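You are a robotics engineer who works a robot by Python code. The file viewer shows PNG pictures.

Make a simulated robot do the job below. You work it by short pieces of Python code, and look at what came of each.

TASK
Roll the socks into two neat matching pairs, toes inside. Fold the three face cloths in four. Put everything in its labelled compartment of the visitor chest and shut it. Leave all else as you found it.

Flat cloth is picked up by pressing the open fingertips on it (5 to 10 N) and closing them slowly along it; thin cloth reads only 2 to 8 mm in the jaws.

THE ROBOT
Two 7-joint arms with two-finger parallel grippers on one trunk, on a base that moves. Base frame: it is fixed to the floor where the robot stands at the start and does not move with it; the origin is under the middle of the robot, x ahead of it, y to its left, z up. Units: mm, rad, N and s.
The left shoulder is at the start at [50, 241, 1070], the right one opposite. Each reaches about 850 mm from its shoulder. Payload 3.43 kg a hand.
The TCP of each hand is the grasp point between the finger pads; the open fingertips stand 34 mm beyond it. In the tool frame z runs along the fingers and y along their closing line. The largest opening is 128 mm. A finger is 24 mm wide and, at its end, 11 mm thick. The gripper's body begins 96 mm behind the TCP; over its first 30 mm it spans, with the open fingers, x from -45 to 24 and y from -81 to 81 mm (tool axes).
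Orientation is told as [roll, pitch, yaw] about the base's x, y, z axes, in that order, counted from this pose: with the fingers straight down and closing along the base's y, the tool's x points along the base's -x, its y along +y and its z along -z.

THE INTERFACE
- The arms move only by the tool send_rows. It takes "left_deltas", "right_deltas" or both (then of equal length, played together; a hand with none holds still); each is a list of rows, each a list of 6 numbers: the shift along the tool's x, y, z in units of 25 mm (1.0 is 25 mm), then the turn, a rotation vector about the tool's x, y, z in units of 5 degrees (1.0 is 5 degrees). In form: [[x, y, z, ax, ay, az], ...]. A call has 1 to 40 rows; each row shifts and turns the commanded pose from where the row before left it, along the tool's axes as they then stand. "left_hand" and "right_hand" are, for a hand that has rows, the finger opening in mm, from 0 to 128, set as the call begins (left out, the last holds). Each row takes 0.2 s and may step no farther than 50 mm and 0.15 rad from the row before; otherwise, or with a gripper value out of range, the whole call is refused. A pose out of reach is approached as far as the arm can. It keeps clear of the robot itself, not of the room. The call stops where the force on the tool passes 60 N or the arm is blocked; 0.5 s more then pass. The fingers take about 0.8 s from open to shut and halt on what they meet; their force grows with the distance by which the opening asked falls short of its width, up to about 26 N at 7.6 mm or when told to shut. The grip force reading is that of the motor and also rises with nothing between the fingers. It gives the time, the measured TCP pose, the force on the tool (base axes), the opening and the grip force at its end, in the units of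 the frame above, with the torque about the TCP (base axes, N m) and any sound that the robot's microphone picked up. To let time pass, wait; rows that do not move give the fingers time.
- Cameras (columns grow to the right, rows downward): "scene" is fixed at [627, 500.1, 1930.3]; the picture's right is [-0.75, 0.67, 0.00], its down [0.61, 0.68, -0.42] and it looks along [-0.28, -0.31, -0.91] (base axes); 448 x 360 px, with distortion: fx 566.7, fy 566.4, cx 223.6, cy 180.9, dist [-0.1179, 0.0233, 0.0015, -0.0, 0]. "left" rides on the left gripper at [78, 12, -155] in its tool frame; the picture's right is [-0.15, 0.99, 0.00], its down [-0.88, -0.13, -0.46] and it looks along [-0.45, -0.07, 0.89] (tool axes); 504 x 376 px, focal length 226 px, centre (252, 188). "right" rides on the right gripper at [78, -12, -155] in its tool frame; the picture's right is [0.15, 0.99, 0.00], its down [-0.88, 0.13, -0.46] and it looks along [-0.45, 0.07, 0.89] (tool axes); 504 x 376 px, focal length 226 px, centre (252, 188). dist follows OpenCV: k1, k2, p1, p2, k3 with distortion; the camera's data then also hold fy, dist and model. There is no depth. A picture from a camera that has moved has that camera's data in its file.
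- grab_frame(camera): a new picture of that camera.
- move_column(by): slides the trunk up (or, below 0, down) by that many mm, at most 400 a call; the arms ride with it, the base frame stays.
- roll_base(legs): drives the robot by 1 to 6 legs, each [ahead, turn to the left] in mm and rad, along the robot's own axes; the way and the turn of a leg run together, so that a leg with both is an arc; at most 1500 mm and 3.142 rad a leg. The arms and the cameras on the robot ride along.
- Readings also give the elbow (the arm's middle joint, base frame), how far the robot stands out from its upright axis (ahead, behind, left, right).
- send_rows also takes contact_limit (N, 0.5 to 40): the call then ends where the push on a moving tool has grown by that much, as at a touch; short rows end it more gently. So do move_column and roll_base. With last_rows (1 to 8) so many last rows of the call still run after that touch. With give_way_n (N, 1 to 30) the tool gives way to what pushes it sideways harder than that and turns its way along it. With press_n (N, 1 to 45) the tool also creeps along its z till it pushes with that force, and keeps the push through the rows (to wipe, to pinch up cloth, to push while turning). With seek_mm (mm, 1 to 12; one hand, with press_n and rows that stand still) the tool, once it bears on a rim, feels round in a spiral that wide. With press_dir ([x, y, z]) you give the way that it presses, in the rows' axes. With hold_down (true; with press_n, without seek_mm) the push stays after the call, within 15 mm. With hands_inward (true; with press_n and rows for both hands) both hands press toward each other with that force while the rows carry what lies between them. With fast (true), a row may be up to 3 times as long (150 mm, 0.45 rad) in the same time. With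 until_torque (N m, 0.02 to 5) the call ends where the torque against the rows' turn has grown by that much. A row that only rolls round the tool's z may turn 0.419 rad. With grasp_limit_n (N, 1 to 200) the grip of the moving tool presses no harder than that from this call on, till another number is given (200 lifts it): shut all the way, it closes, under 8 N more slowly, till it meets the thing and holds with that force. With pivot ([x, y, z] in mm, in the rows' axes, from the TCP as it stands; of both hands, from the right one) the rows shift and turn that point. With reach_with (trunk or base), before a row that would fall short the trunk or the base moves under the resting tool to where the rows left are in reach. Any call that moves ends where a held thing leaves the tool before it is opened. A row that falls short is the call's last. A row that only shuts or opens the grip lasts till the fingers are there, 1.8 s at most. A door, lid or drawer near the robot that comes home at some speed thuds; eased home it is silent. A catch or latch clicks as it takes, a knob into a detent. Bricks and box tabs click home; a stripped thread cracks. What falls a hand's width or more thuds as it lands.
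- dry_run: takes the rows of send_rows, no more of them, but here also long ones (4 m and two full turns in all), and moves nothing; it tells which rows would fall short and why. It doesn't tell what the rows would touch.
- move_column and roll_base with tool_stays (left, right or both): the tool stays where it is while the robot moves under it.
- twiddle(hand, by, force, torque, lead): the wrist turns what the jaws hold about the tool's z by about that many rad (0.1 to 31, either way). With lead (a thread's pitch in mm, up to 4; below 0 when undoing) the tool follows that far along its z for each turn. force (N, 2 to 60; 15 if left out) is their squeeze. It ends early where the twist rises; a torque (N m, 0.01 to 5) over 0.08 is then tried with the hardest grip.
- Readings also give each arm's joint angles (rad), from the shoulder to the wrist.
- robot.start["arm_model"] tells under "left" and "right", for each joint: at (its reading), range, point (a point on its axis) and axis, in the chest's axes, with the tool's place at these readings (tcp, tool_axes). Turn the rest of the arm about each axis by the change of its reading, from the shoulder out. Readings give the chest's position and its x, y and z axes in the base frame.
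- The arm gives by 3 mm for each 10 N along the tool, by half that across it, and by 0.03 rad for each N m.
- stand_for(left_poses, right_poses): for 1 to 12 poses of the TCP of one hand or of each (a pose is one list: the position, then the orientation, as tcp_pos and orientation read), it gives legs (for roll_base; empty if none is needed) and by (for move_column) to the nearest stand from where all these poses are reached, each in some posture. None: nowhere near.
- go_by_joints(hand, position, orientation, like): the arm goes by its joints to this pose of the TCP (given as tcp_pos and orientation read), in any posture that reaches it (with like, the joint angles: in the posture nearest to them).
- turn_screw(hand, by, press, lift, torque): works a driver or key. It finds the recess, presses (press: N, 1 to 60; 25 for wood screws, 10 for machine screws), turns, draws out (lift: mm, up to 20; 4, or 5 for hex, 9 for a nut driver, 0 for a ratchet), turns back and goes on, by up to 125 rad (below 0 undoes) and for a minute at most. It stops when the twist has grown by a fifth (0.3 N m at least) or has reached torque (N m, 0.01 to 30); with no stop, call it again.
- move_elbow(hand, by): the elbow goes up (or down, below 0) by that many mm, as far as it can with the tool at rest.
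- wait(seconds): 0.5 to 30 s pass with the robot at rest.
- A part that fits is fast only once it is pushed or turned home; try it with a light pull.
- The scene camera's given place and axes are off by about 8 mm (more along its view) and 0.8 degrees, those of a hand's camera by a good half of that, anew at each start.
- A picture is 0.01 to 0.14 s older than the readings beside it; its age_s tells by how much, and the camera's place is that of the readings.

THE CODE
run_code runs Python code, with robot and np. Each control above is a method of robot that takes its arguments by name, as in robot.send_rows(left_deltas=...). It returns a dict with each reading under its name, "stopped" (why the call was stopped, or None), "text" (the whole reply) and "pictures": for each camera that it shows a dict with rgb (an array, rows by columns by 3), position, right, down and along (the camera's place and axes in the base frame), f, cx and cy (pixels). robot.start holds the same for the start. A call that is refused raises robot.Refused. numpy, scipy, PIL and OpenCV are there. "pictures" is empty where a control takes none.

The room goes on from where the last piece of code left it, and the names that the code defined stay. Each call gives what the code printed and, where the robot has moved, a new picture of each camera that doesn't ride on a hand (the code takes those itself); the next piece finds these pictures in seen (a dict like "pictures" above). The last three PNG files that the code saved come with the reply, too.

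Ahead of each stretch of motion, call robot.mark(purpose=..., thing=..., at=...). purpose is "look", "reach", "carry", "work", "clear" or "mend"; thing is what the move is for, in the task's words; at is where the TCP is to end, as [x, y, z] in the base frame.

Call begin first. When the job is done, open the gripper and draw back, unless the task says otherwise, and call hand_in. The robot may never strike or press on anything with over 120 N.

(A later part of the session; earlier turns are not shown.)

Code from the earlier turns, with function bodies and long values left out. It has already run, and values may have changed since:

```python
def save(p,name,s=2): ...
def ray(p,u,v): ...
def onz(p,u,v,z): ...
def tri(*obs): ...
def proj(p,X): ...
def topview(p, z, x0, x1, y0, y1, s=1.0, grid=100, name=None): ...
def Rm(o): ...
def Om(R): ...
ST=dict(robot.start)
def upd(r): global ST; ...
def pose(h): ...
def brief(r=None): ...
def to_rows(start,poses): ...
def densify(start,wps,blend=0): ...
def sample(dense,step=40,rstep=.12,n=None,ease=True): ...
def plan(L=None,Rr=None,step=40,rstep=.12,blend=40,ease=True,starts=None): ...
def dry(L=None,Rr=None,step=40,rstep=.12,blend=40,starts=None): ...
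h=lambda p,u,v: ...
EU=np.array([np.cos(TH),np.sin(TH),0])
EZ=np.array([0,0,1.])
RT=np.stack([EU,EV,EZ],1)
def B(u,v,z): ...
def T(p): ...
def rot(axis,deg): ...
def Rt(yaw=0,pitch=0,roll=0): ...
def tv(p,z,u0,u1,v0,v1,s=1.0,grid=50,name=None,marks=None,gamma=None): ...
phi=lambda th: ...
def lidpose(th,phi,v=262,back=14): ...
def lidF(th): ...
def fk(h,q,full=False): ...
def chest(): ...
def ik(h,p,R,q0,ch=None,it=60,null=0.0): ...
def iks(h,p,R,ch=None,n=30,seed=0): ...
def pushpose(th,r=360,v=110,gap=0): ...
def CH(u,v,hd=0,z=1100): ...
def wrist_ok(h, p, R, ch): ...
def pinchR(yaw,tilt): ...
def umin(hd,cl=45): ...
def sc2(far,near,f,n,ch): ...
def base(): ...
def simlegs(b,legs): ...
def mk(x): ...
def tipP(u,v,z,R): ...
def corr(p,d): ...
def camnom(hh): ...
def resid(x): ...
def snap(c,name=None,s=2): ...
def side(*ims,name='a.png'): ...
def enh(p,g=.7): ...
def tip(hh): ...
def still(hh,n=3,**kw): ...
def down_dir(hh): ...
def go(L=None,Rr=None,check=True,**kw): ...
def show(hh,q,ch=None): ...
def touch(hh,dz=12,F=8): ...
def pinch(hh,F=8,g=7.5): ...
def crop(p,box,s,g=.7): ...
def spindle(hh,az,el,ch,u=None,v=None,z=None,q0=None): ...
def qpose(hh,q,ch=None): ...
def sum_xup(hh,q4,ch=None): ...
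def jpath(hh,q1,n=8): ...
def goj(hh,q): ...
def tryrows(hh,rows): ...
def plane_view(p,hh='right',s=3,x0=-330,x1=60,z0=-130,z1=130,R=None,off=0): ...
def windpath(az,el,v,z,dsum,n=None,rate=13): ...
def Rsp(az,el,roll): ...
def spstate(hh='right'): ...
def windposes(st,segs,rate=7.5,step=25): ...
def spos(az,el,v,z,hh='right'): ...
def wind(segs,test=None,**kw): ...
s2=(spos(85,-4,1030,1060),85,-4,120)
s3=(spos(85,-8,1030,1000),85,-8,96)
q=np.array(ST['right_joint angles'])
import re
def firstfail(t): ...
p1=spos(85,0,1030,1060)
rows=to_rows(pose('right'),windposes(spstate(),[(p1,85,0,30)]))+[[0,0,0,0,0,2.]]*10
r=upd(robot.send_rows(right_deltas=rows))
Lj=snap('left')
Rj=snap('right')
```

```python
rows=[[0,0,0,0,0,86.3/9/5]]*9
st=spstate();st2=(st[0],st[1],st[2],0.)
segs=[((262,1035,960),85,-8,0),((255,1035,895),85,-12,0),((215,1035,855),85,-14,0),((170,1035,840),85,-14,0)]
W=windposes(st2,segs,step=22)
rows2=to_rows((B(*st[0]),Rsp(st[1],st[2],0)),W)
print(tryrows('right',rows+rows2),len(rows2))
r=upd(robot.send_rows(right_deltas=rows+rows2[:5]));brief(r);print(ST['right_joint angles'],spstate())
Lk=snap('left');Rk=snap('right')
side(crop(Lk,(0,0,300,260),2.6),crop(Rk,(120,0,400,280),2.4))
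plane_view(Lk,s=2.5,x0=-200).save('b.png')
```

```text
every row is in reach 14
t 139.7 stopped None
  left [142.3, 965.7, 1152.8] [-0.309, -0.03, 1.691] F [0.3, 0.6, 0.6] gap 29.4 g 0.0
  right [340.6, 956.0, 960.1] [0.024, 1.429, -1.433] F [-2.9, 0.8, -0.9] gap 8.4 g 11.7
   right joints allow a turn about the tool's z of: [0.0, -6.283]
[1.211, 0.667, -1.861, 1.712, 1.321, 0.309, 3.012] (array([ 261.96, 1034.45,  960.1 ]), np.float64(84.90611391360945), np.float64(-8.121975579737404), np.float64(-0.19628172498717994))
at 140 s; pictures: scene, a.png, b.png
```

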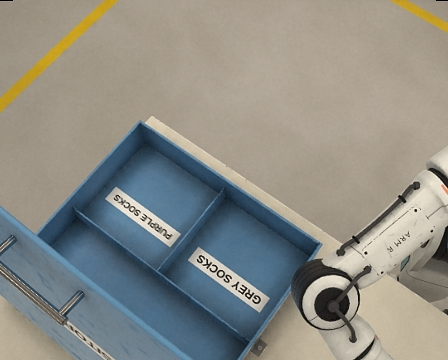

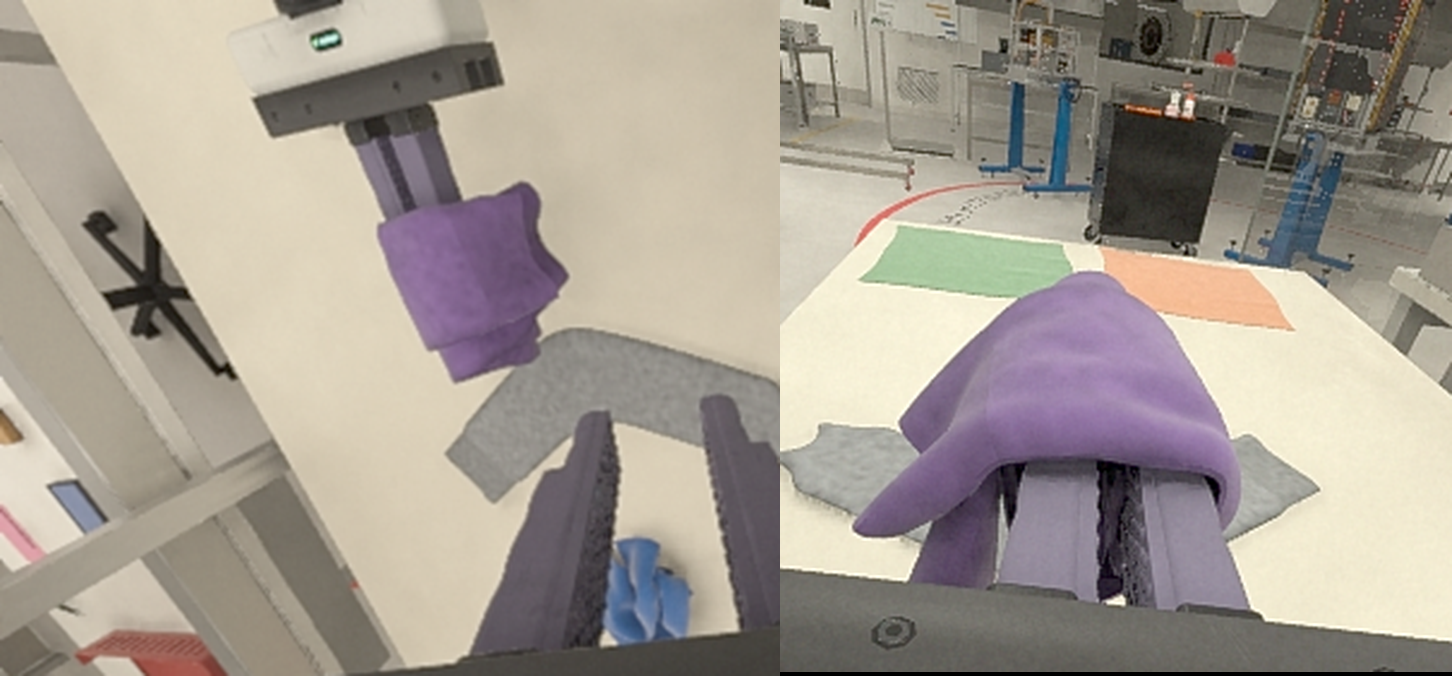

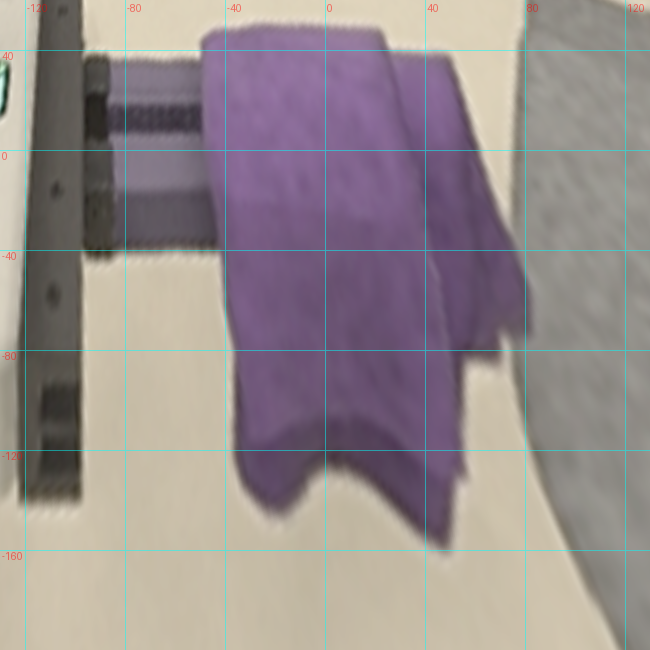

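```python
pR,RR=pose('right')
for o in [((Rk,151.3,218.8),(Lk,202.7,71)),((Rk,120+(902-780)/2.4,428/2.4),(Lk,563/2.6,290/2.6)),((Rk,120+(902-780)/2.4,428/2.4),(Lk,568/2.6,275/2.6))]:
    x,e=tri(*o);print(RR.T@(x-pR),e)
side(crop(Lk,(130,50,250,160),6,.55),crop(Rk,(130,100,340,260),3.5,.55))
```

```text
[-11.52 -63.38 -46.78] [2.6, 2.6]
[-12.95 -69.17  13.99] [0.2, 0.2]
[-13.21 -71.04   7.93] [4.2, 4.2]
at 140 s; pictures: a.png
```

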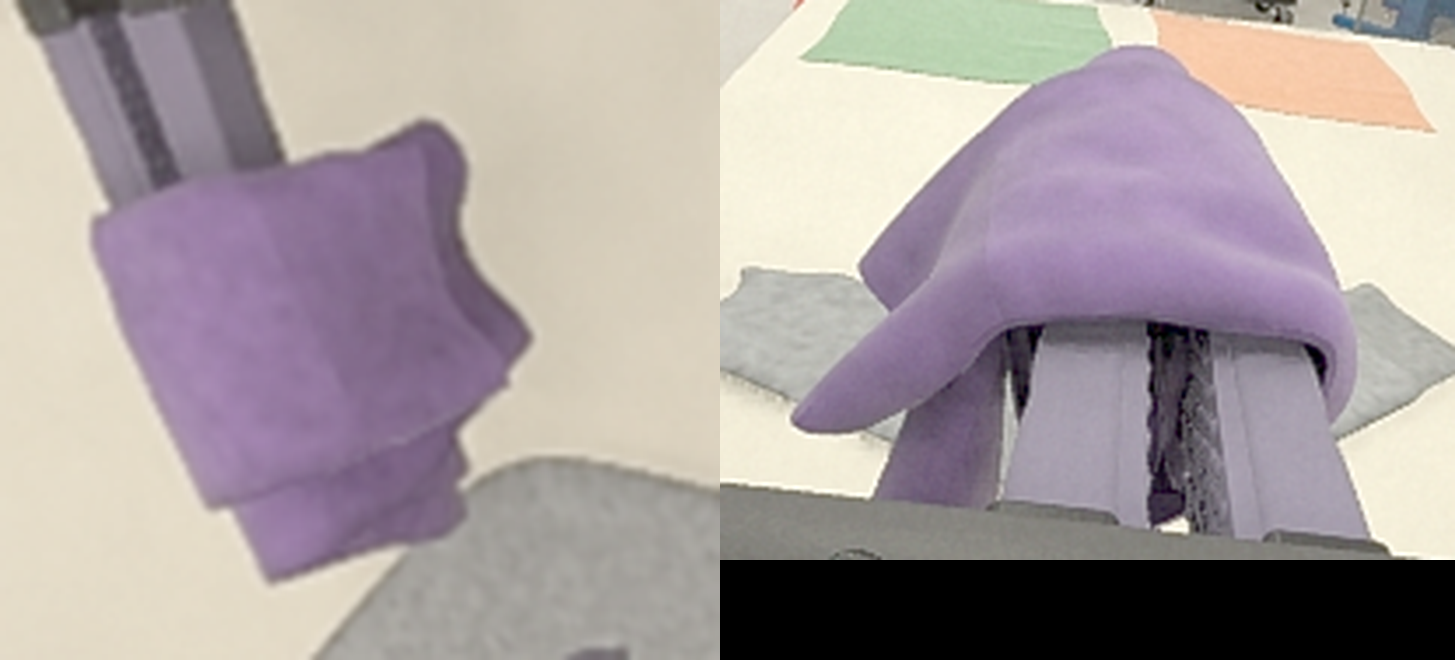

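```python
segs=[((265,1035,925),85,-12,-90),((235,1035,880),85,-18,0),((170,1035,847),85,-26,0)]
print(tryrows('right',to_rows(pose('right'),windposes(spstate(),segs,step=16))))
robot.mark(purpose='carry',thing='roll of purple socks',at=list(B(170,1035,847)))
rows=to_rows(pose('right'),windposes(spstate(),segs,step=16))
assert 'every' in tryrows('right',rows)
r=upd(robot.send_rows(right_deltas=rows));brief(r);print(ST['right_joint angles'],spstate(),T(ST['right_elbow']))
Ll=snap('left');Rl=snap('right')
side(crop(Ll,(120,30,320,230),3.5,.55),crop(Rl,(120,40,400,300),2.7,.55))
```

```text
every row is in reach
t 145.9 stopped None
  left [142.2, 965.9, 1152.8] [-0.309, -0.03, 1.691] F [0.4, 0.6, 0.6] gap 29.4 g 0.0
  right [249.3, 938.1, 847.4] [1.115, 0.0, 0.113] F [-1.8, 0.1, -0.7] gap 8.1 g 10.9
   right joints allow a turn about the tool's z of: [2.269, -6.283]
[0.604, 0.583, -1.337, 1.813, 0.569, -0.325, 1.744] (array([ 168.92, 1035.28,  847.4 ]), np.float64(84.8744230849783), np.float64(-26.115205842913216), np.float64(-90.0)) [ 127.02  529.27 1006.  ]
at 146 s; pictures: scene, a.png
```

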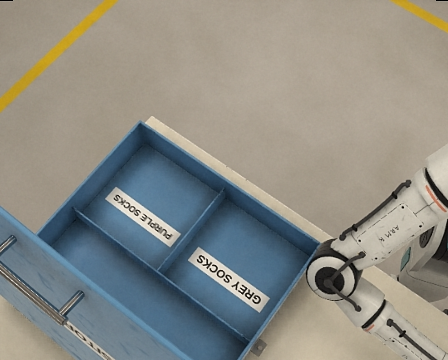

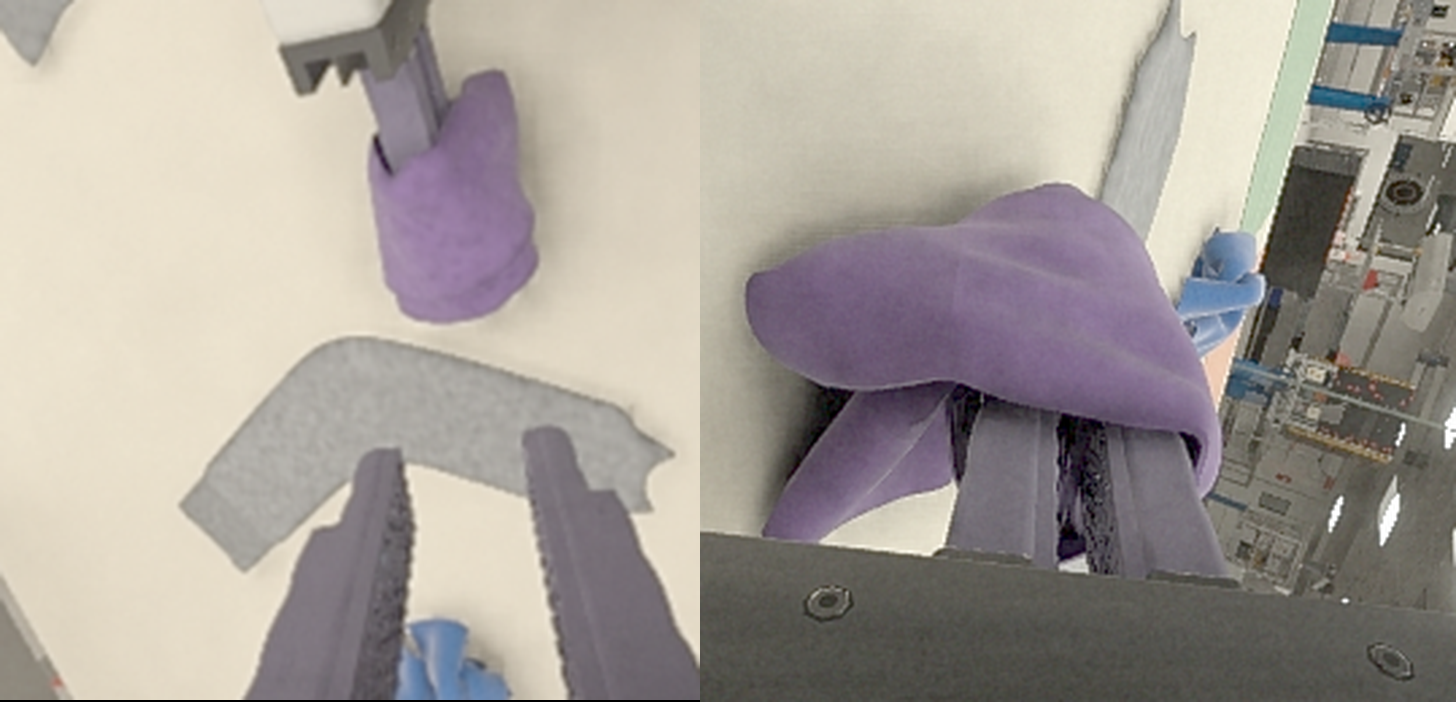

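```python
pR,RR=pose('right');st=spstate();F0=Rsp(st[1],st[2],0);nS,lS,aS=F0.T
def on_tool_plane(p,u,v,hh,x):
    pp,R_=pose(hh);o,d=ray(p,u,v);o=R_.T@(o-pp);d=R_.T@d;return o+d*(x-o[0])/d[0]
for cx,cy,xx in((1080,412,18),(1180,430,15),(960,382,20),(830,385,25)): print(on_tool_plane(Rl,120+(cx-700)/2.7,40+cy/2.7,'right',xx))
x,e=tri((Rl,120+50/2.7,40+285/2.7),(Ll,120+495/3.5,30+72/3.5));print('outer corner',F0.T@(x-pR),T(x),e)
Rstrip=np.stack([-aS,np.cross(-nS,-aS),-nS],1)
def strip(z,n): return (pR+aS*z+nS*(n+34),Rstrip)
go(L=[strip(-55,110),strip(-69,50)],left_hand=40,step=35)
Lm=snap('left');save(enh(Lm),'left.png')
print(proj(Lm,[pR+aS*z+nS*21+lS*s for z in(-84,-57) for s in(-12,12)])[0]*2)
```

```text
[ 18.    -2.16 -49.41]
[ 15.    18.93 -46.11]
[ 20.   -25.83 -47.08]
[ 25.   -44.88 -64.04]
outer corner [-71.15 -26.64 -32.28] [137.   977.6  797.72] [1.7, 1.7]
t 148.0 stopped None
  left [252.4, 913.6, 953.3] [-0.005, 0.459, 1.684] F [-0.6, -0.6, 1.2] gap 39.6 g 0.0
  right [249.5, 938.2, 847.6] [1.115, 0.0, 0.113] F [-0.9, 1.4, -1.4] gap 8.1 g 11.5
   left joints allow a turn about the tool's z of: [5.236, -1.396]
[[530.55 279.18]
 [482.89 285.85]
 [536.44 329.63]
 [491.16 335.65]]
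at 148 s; pictures: scene, left.png
```

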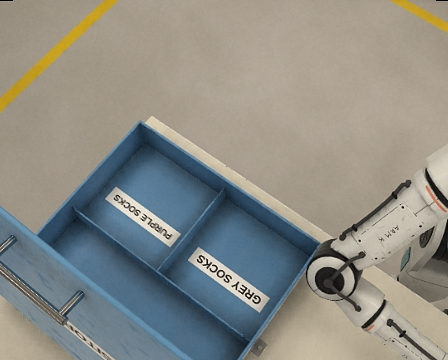

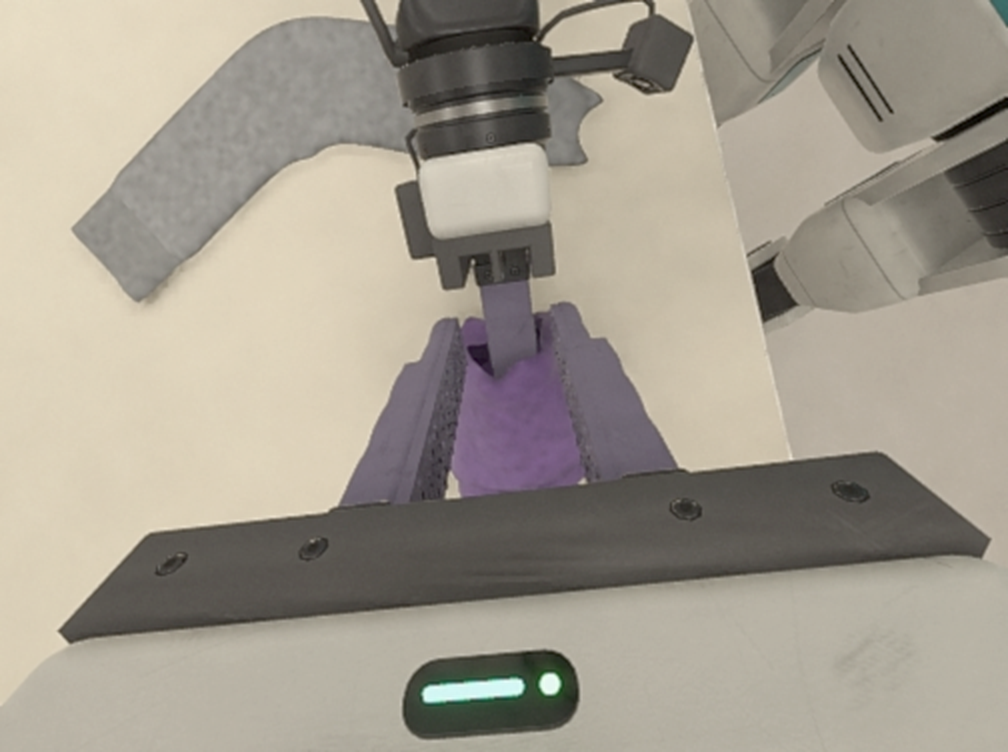

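```python
robot.mark(purpose='clear',thing='roll of purple socks',at=list(pR-aS*110))
r=go(L=[strip(-68,-32)],step=25)
r=still(['left','right'],3,left_hand=27,right_hand=13,grasp_limit_n=200);brief(r)
Rn=snap('right');Ln=snap('left')
r=go(Rr=[(pR-aS*50,RR)],step=12)
Ro=snap('right');Lo=snap('left')
side(crop(Rn,(120,40,400,300),2.4,.55),crop(Ro,(120,40,400,300),2.4,.55));side(crop(Ln,(150,90,350,260),3.3,.55),crop(Lo,(150,90,350,260),3.3,.55),name='b.png')
```

```text
t 149.4 stopped None
  left [256.0, 878.2, 879.0] [0.005, 0.452, 1.686] F [0.1, 0.2, 2.1] gap 39.6 g 0.1
  right [249.2, 938.1, 847.4] [1.115, 0.0, 0.113] F [-1.5, 1.0, -1.1] gap 8.1 g 11.4
   left joints allow a turn about the tool's z of: [5.236, -1.396]
t 154.9 stopped None
  left [255.8, 878.2, 879.0] [0.005, 0.452, 1.686] F [0.1, 0.4, 2.0] gap 27.6 g 0.1
  right [249.2, 938.2, 847.4] [1.115, 0.0, 0.113] F [-1.5, 1.1, -1.0] gap 13.5 g 0.1
   left joints allow a turn about the tool's z of: [5.236, -1.396] | right joints allow a turn about the tool's z of: [2.269, -6.283]
t 156.8 stopped None
  left [255.9, 877.7, 879.2] [0.005, 0.454, 1.686] F [0.4, -1.1, 1.7] gap 26.7 g 0.2
  right [254.3, 894.0, 869.6] [1.115, 0.0, 0.113] F [-2.0, 0.8, -1.0] gap 12.9 g 0.5
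   right joints allow a turn about the tool's z of: [2.269, -6.283]
at 157 s; pictures: scene, a.png, b.png
```

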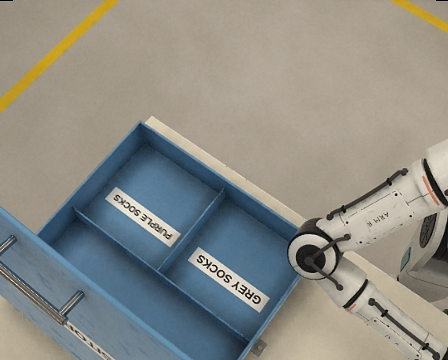

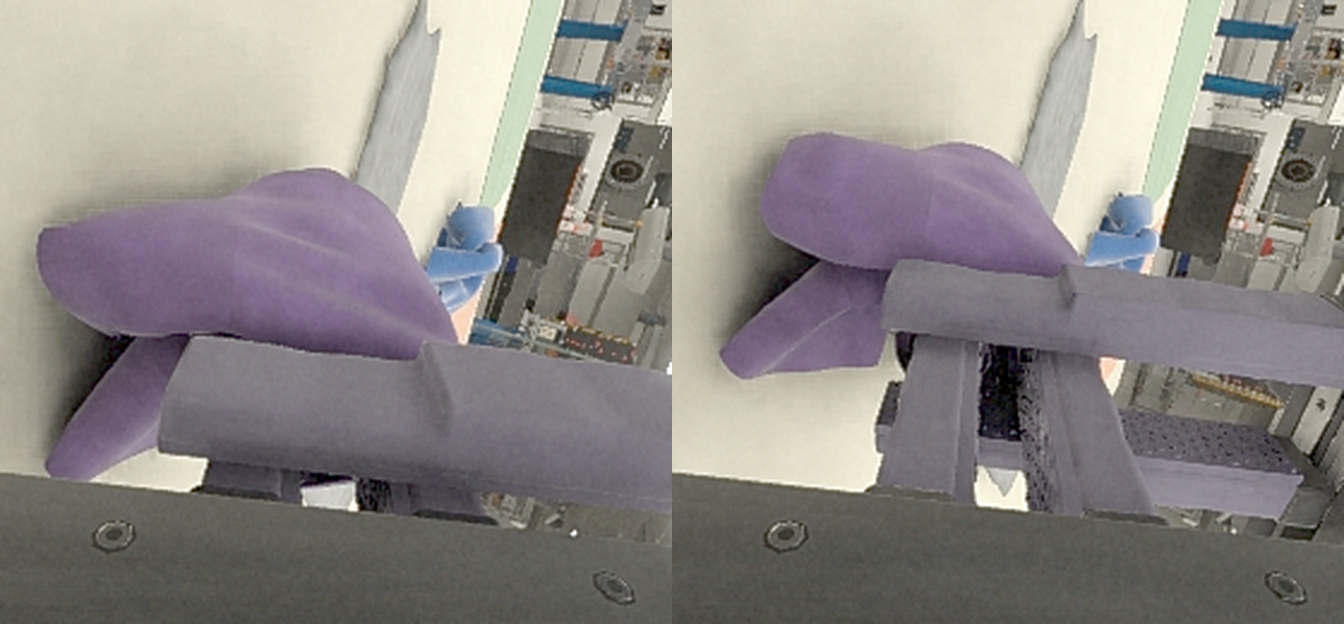

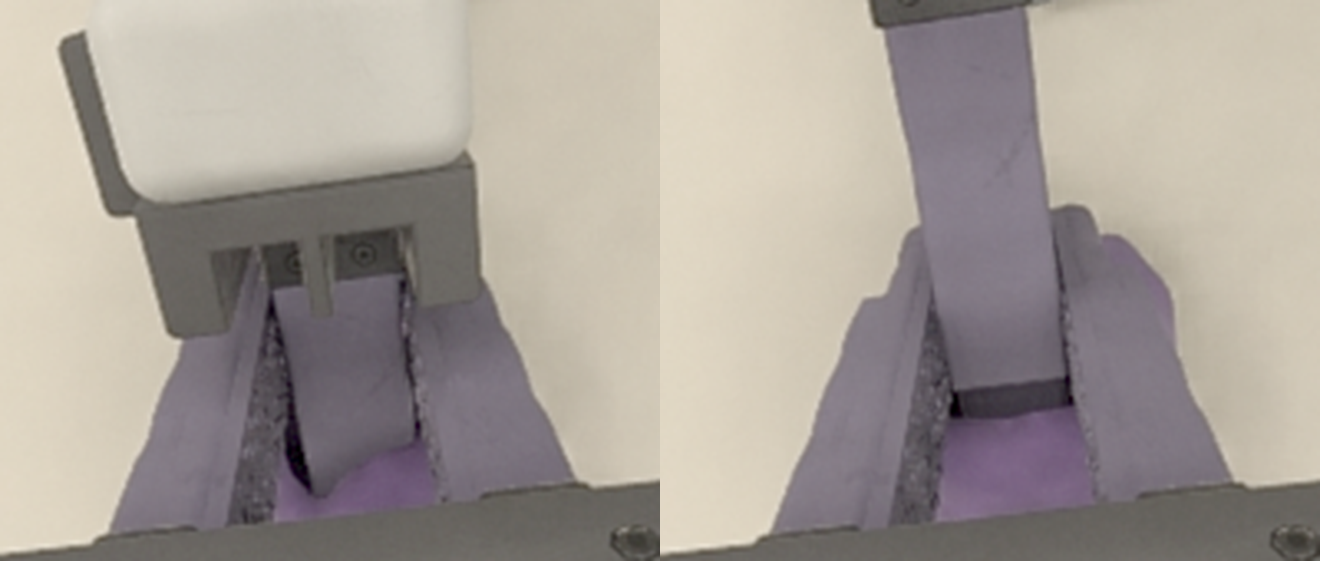

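```python
sh=-EU*18-EZ*22;pL,RL=pose('left')
go(L=[(pL+sh,RL)],Rr=[(pR-aS*80+sh,RR)],step=10)
go(Rr=[(pR-aS*135+sh,RR)],step=18)
go(L=[(pL+sh-aS*12+nS*20,RL),tipP(150,1010,930,Rt(85,0,-10))],step=35,left_hand=90)
Lp=snap('left');Rp=snap('right')
side(crop(Lp,(130,50,390,250),2.8,.55),crop(Rp,(120,40,400,260),2.55,.55))
```

```text
t 158.5 stopped None
  left [238.1, 874.7, 857.1] [0.005, 0.454, 1.686] F [0.3, -1.0, 1.9] gap 26.7 g 0.6
  right [239.9, 863.0, 860.6] [1.115, 0.0, 0.113] F [-1.9, 2.1, -0.2] gap 12.9 g 0.5
   left joints allow a turn about the tool's z of: [5.236, -1.222] | right joints allow a turn about the tool's z of: [2.443, -6.283]
t 159.9 stopped None
  left [238.1, 874.8, 856.6] [0.005, 0.454, 1.686] F [-0.4, 0.3, 2.1] gap 26.7 g 0.0
  right [246.1, 813.9, 885.0] [1.115, 0.002, 0.112] F [-2.1, 0.7, -0.9] gap 12.6 g 0.1
   right joints allow a turn about the tool's z of: [2.443, -6.283]
t 161.4 stopped None
  left [234.5, 915.0, 964.4] [-0.017, 0.173, 1.682] F [0.3, -0.7, 1.5] gap 90.0 g 0.1
  right [246.2, 814.2, 884.9] [1.115, 0.0, 0.113] F [-2.4, 0.7, -1.0] gap 12.6 g 0.0
   left joints allow a turn about the tool's z of: [5.411, -1.047]
at 161 s; pictures: scene, a.png
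```

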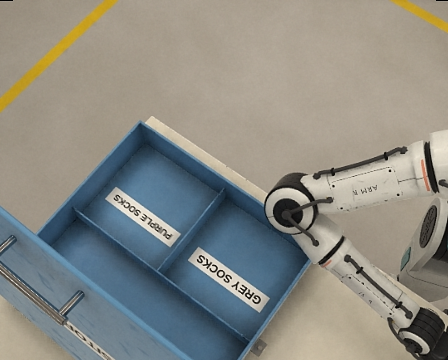

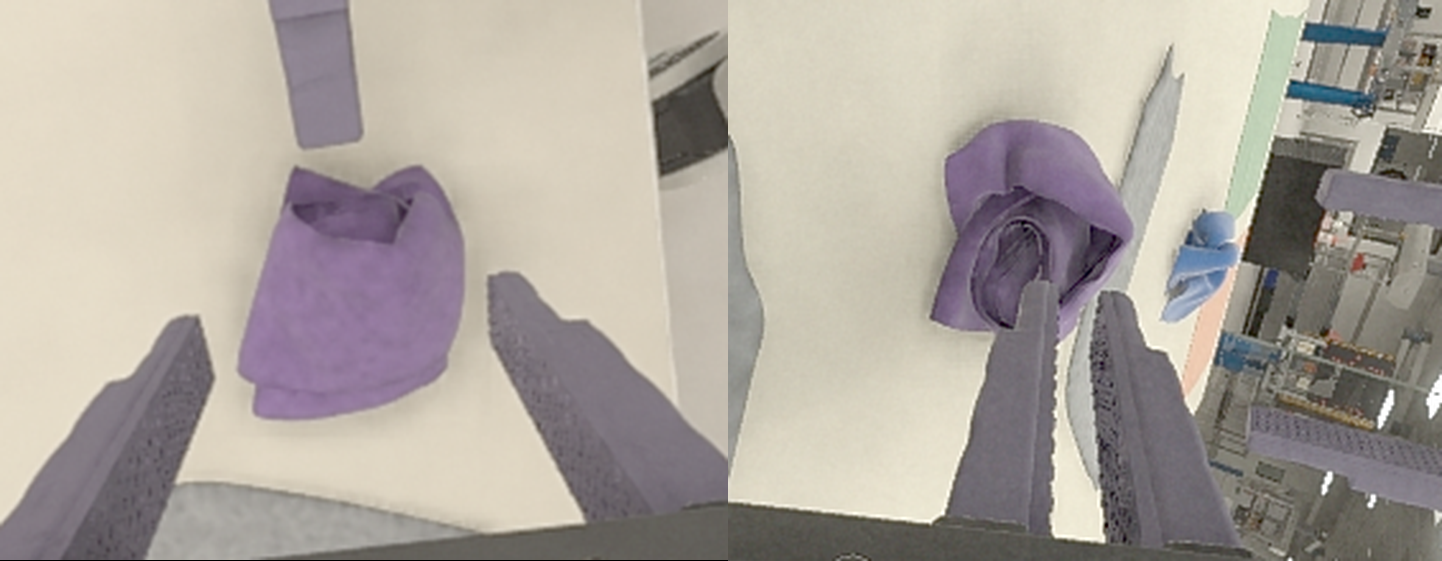

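```python
im=crop(Rp,(185,75,295,185),7,.5).rotate(90)
side(im,tv(enh(Lp),825,80,230,960,1110,5,10))
for o in [((Rp,120+(931-728)/2.55,40+318/2.55),(Lp,130+297/2.8,50+167/2.8)),((Rp,120+(1132-728)/2.55,40+230/2.55),(Lp,130+395/2.8,50+243/2.8))]:
    x,e=tri(*o);print(T(x),e)
```

```text
[166.95 951.56 801.31] [0.3, 0.3]
[126.44 993.5  867.79] [2.7, 2.7]
at 161 s; pictures: a.png
```

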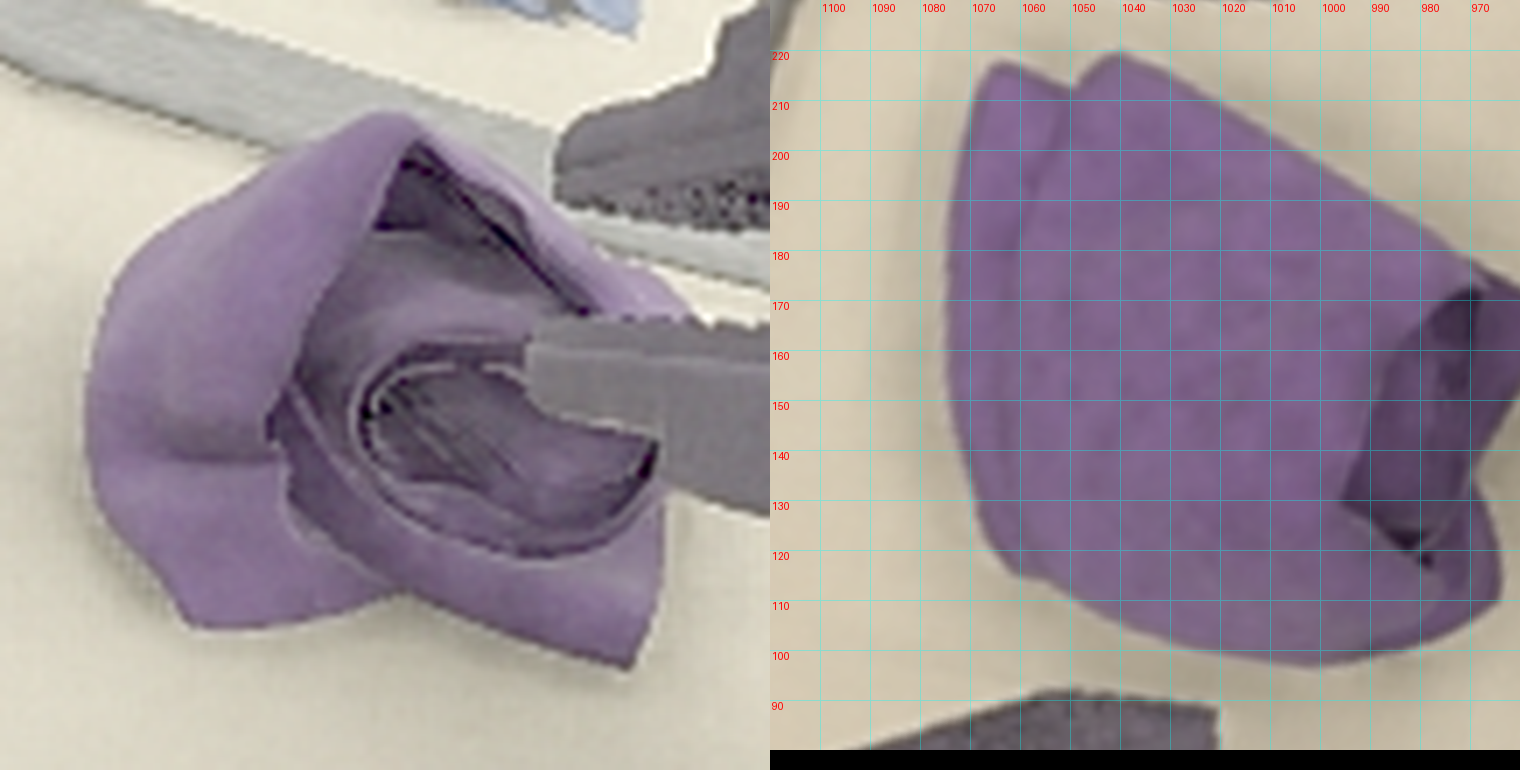

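```python
robot.mark(purpose='reach',thing='first grey sock',at=list(B(124,836,838)))
r=upd(robot.roll_base(legs=[[0,float(np.radians(-14))]]));print(r['stopped'],base(),tip('left'),tip('right'))
for az,el,v,z in((30,0,760,1100),(35,5,780,1120),(40,5,800,1120),(70,15,1000,1160),(75,15,1020,1160),(65,15,980,1160)):
    try:
        x=spindle('right',az,el,chest(),v=v,z=z);print(az,el,x,show('right',np.r_[x,0,0,0]),sum_xup('right',x)-np.pi)
    except AssertionError as e: print(az,'no')
print(spstate(),ST['right_joint angles'])
```

```text
None [-200.6   829.99    5.85] [183.03 920.01 930.71] [160.37 858.12 869.9 ]
30 0 [ 1.12  0.44 -1.07  0.97] tcp [ 619.  760. 1100.] elbow [ 146.  507. 1110.] az 30 el 0 x [ 0.44 -0.76 -0.48] -5.210100170927306
35 5 [ 1.    0.5  -0.94  1.2 ] tcp [ 574.  780. 1120.] elbow [ 126.  487. 1084.] az 35 el 5 x [ 0.52 -0.66 -0.55] -5.291390929731617
40 5 [ 0.98  0.56 -0.99  1.33] tcp [ 538.  800. 1120.] elbow [ 117.  469. 1083.] az 40 el 5 x [ 0.59 -0.63 -0.51] -5.247835484692173
70 15 [ 0.82  0.4  -1.06  1.79] tcp [ 295. 1000. 1160.] elbow [ 102.  516. 1033.] az 70 el 15 x [ 0.8  -0.12 -0.59] -5.3676312397194845
75 15 [ 0.83  0.38 -1.12  1.84] tcp [ 254. 1020. 1160.] elbow [ 104.  521. 1033.] az 75 el 15 x [ 0.81 -0.06 -0.58] -5.358191307773318
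65 15 [ 0.81  0.4  -1.01  1.73] tcp [ 336.  980. 1160.] elbow [ 102.  515. 1033.] az 65 el 15 x [ 0.78 -0.19 -0.6 ] -5.381857957494109
(array([150.33, 829.31, 884.9 ]), np.float64(70.77966132476006), np.float64(-26.172501622426307), np.float64(-90.0)) [0.466, 1.007, -1.271, 2.182, 0.576, -0.25, 1.738]
at 163 s; pictures: scene
```

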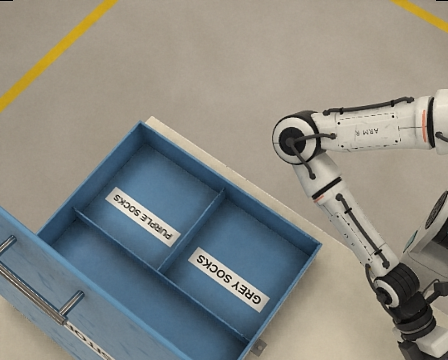

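```python
pw=spos(45,8,730,1130);print(pw)
rows=to_rows(pose('right'),windposes(spstate(),[((200,790,960),62,-15,-10),(pw,45,8,-30)],step=45))+[[0,0,0,0,0,-410/18/5]]*18
t=tryrows('right',rows);print(len(rows),t)
assert 'every' in t
r=upd(robot.send_rows(right_deltas=rows,right_hand=96));print(ST['right_joint angles'],spstate())
RP=Rt(-115.7)
go(L=[tipP(150,870,925,Rt(-20)),tipP(128,840,880,RP)],left_hand=45,step=40,rstep=.145)
Lq=snap('left');print(ST['left_joint angles'])
side(tv(enh(Lq),803,50,230,760,920,4,10,marks=[(124.4,836)]))
```

```text
[ 392.74  730.   1130.  ]
27 every row is in reach
[0.515, 0.942, -0.663, 1.934, -2.882, 0.003, -2.356] (array([ 393.4 ,  729.39, 1130.2 ]), np.float64(44.910063412289475), np.float64(7.894702202432529), np.float64(179.91583769475966))
t 173.9 stopped None
  left [248.9, 739.3, 914.3] [-0.004, 0.002, -1.815] F [0.5, 0.4, 2.5] gap 45.3 g 0.0
  right [530.5, 683.8, 1130.3] [3.121, -1.433, -2.134] F [-3.0, 2.1, -0.4] gap 96.3 g 0.1
   left joints allow a turn about the tool's z of: [2.618, -3.316]
[1.703, 0.101, -1.936, 1.873, 1.6, -1.199, -0.377]
at 174 s; pictures: scene, a.png
```

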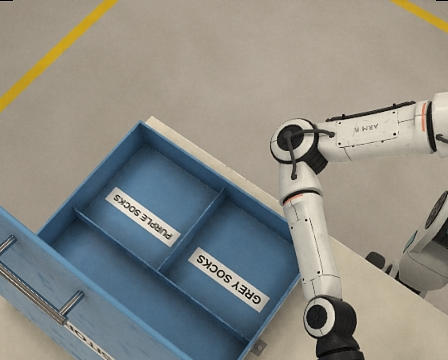

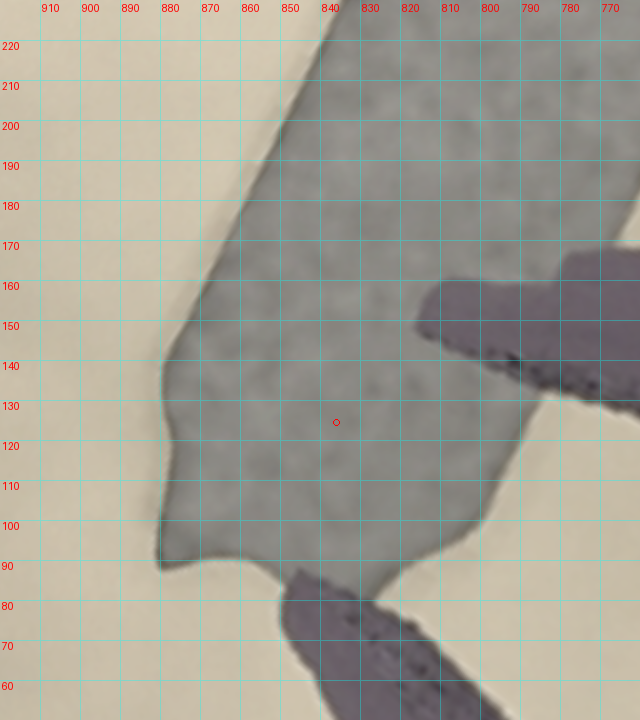

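```python
def tipq(hh,u,v,z,R,**kw): return go(**{'L' if hh=='left' else 'Rr':[tipP(u,v,z,R)]},**kw)
def liftlay():
    return [tipP(150,830,900,RP),tipP(290,830,1100,Rt(-100,15)),tipP(340,1000,1175,Rt(-80,25)),tipP(420,1205,1150,Rt(-70,32))]
dry(L=[tipP(124.4,837,802,RP)]+liftlay()+[tipP(275,1150,965,Rt(-105,10)),tipP(134,1206,808,Rt(-116))],step=48,rstep=.14)
tipq('left',124.4,837,809,RP,step=30,quiet=True)
touch('left');pinch('left')
Lr=snap('left');side(crop(Lr,(150,70,350,250),3.3))
```

```text
every row is in reach
touch left [124.32 836.05 802.2 ] [-0.6, 0.0, 6.4]
pinch left [124.46 836.02 802.1 ] [-0.5, -0.3, 8.5] gap 3.9 8.9 None
at 181 s; pictures: scene, a.png
```

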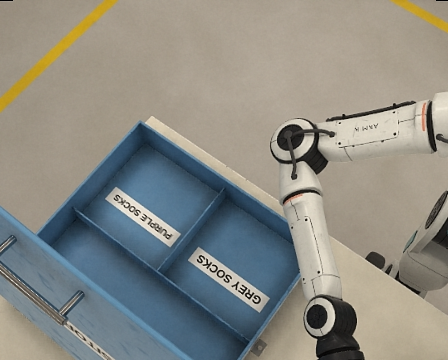

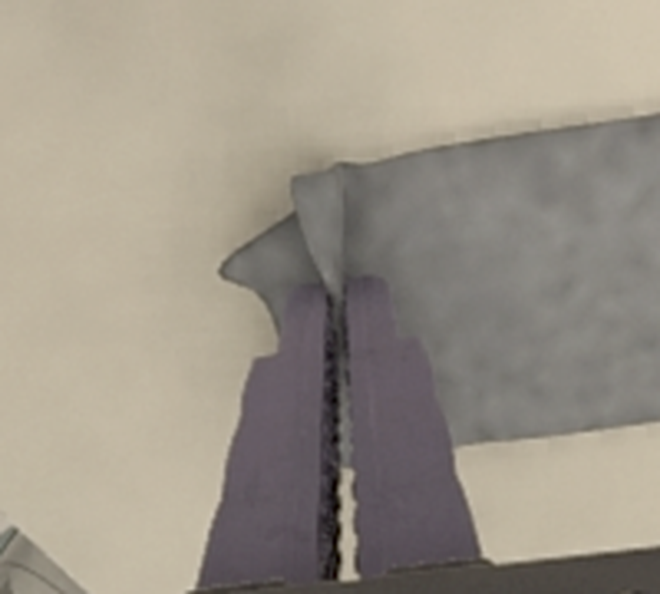

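```python
robot.mark(purpose='carry',thing='first grey sock',at=list(B(134,1206,840)))
go(L=[tipP(150,835,900,RP),tipP(290,880,1120,Rt(-100,15)),tipP(350,1010,1180,Rt(-80,25)),tipP(420,1205,1160,Rt(-70,32))],step=35)
Ls=snap('left');save(enh(Ls),'left.png');Rs=snap('right','right.png')
```

```text
t 186.1 stopped None
  left [444.6, 1151.5, 1185.4] [0.529, -0.18, -1.068] F [1.4, 0.6, -0.8] gap 3.9 g 8.7
  right [530.5, 683.8, 1130.5] [3.128, -1.433, -2.14] F [-2.9, 1.5, -0.2] gap 96.3 g 0.0
   left joints allow a turn about the tool's z of: [2.094, -3.665]
at 186 s; pictures: scene, left.png, right.png
```

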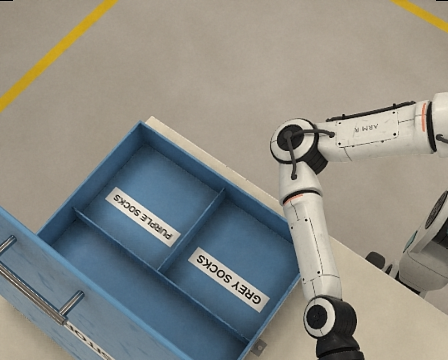

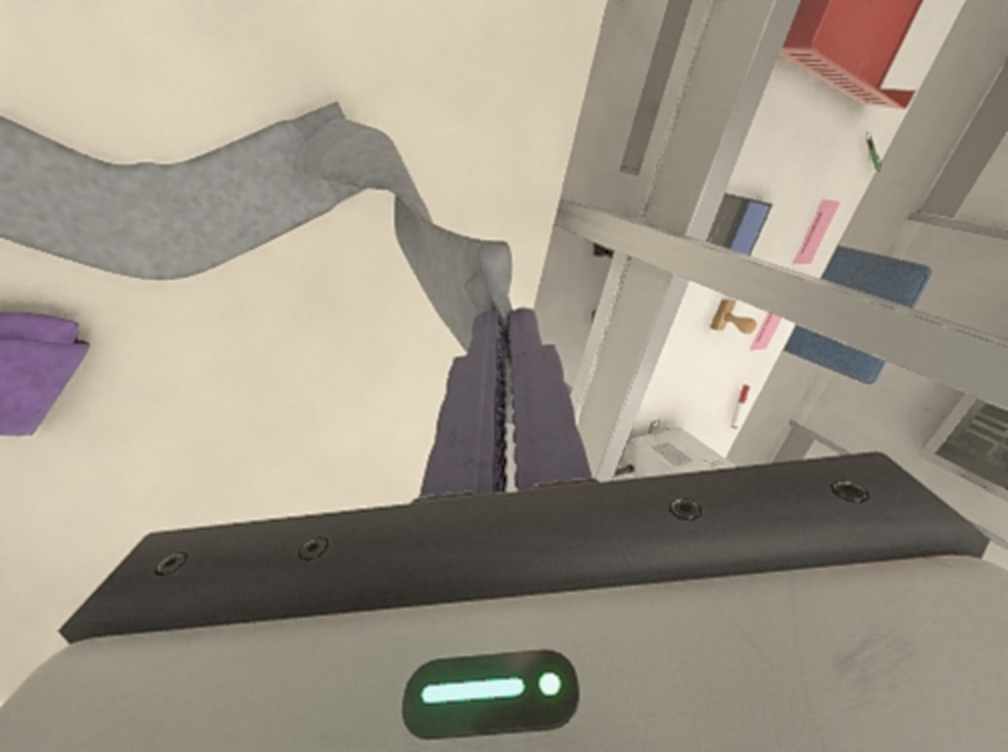

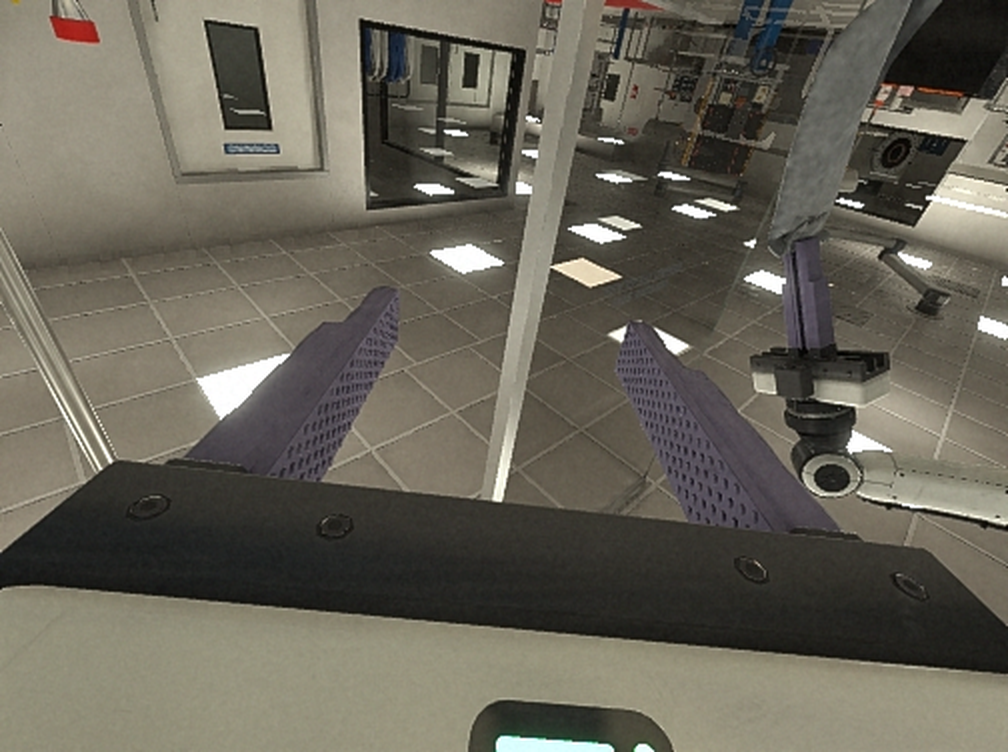

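```python
RP2=Rt(-116)
go(L=[tipP(400,1200,1115,Rt(-66,28)),tipP(275,1148,965,Rt(-105,10)),tipP(185,1181,862,RP2),tipP(150,1198,826,RP2)],step=22)
Lt=snap('left');side(tv(enh(Lt),804,40,420,1080,1340,2.4,20),crop(Lt,(100,40,460,260),2.2))
```

```text
t 194.4 stopped None
  left [197.8, 1093.3, 860.4] [0.0, 0.002, -1.822] F [-0.1, 0.2, 2.6] gap 3.9 g 8.4
  right [530.6, 683.7, 1130.4] [3.124, -1.433, -2.138] F [-1.0, 2.0, -0.6] gap 96.3 g 0.1
   left joints allow a turn about the tool's z of: [1.745, -4.189]
at 194 s; pictures: scene, a.png
```

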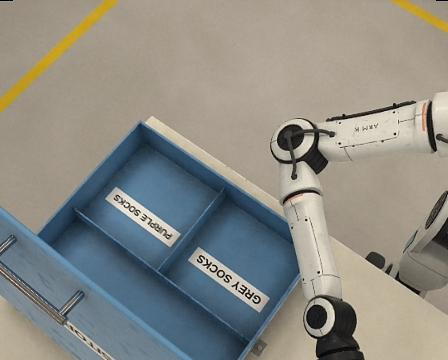

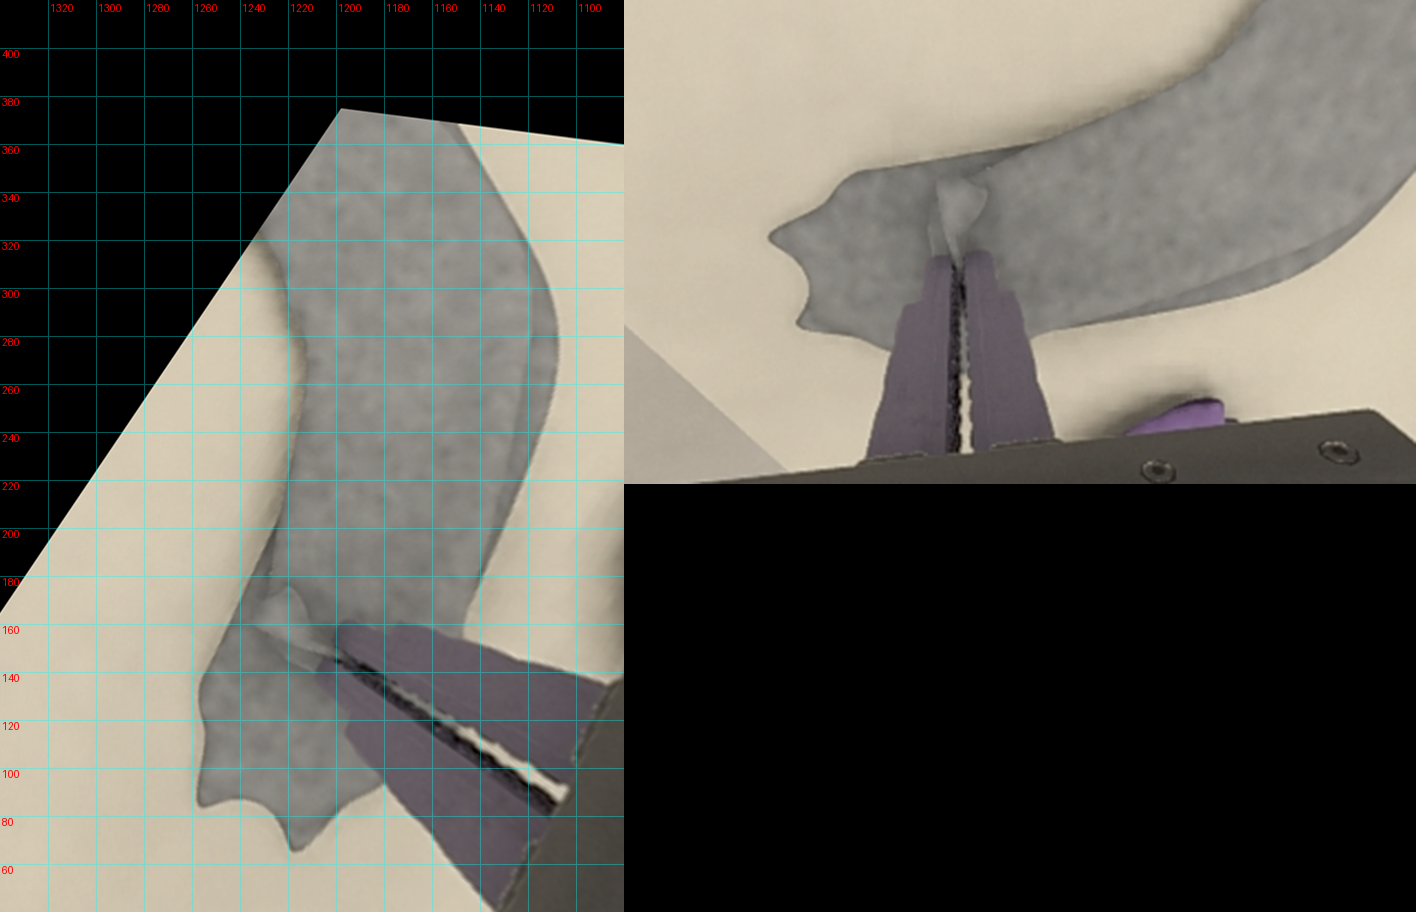

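```python
fd=RT@np.array([.898,-.44,0]);ax=np.cross(EZ,fd)
Rl_=rot(ax,35)@RP2;print(RT.T@Rl_[:,2])
go(L=[tipP(146,1202,840,Rl_),tipP(134,1208,822,Rl_),tipP(134,1208,806.5,RP2)],step=14,blend=10)
Lu=snap('left')
r=still('left',2,left_hand=46,grasp_limit_n=200);print(r['time'],tip('left'),ST['left_contact_force'])
Lv=snap('left');side(crop(Lu,(150,70,350,250),3.3),crop(Lv,(150,70,350,250),3.3))
```

```text
[-0.52  0.25 -0.82]
t 197.5 stopped None
  left [181.1, 1100.4, 840.9] [0.002, -0.002, -1.824] F [0.4, 0.4, 2.5] gap 3.6 g 8.7
  right [530.6, 683.5, 1130.4] [3.126, -1.433, -2.138] F [-2.3, 0.6, -0.5] gap 96.3 g 0.0
   left joints allow a turn about the tool's z of: [1.745, -4.189]
198.4 [ 134.62 1207.94  806.  ] [0.5, 0.3, 0.9]
at 198 s; pictures: scene, a.png
```

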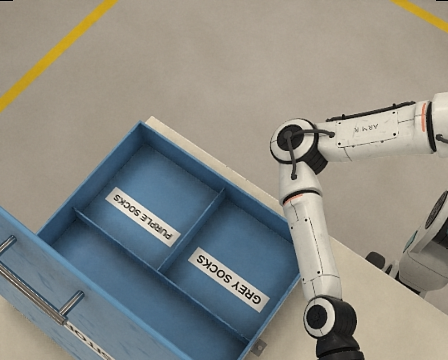

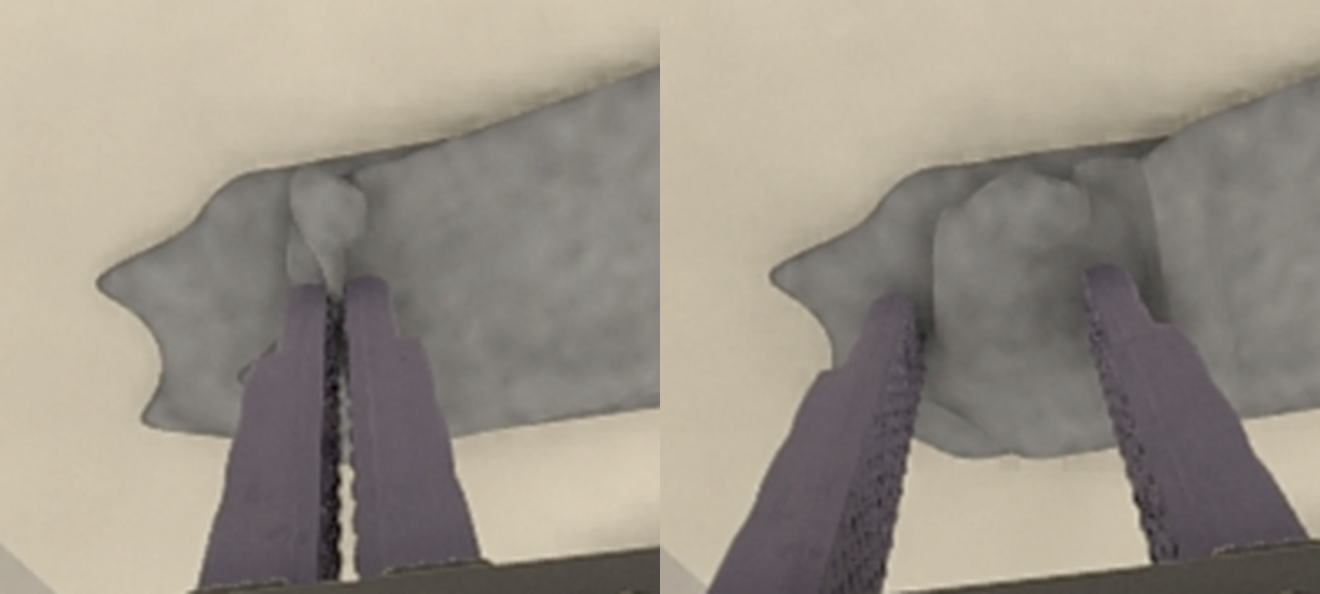

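```python
robot.mark(purpose='mend',thing='toe of the upper grey sock',at=list(B(140,1205,870)))
tipq('left',138,1206,838,RP2,step=20,quiet=True)
Lw=snap('left');side(crop(Lw,(150,70,380,230),4,.8),tv(Lw,806,50,230,1130,1280,3.5,10))
```

```text
at 199 s; pictures: scene, a.png
```

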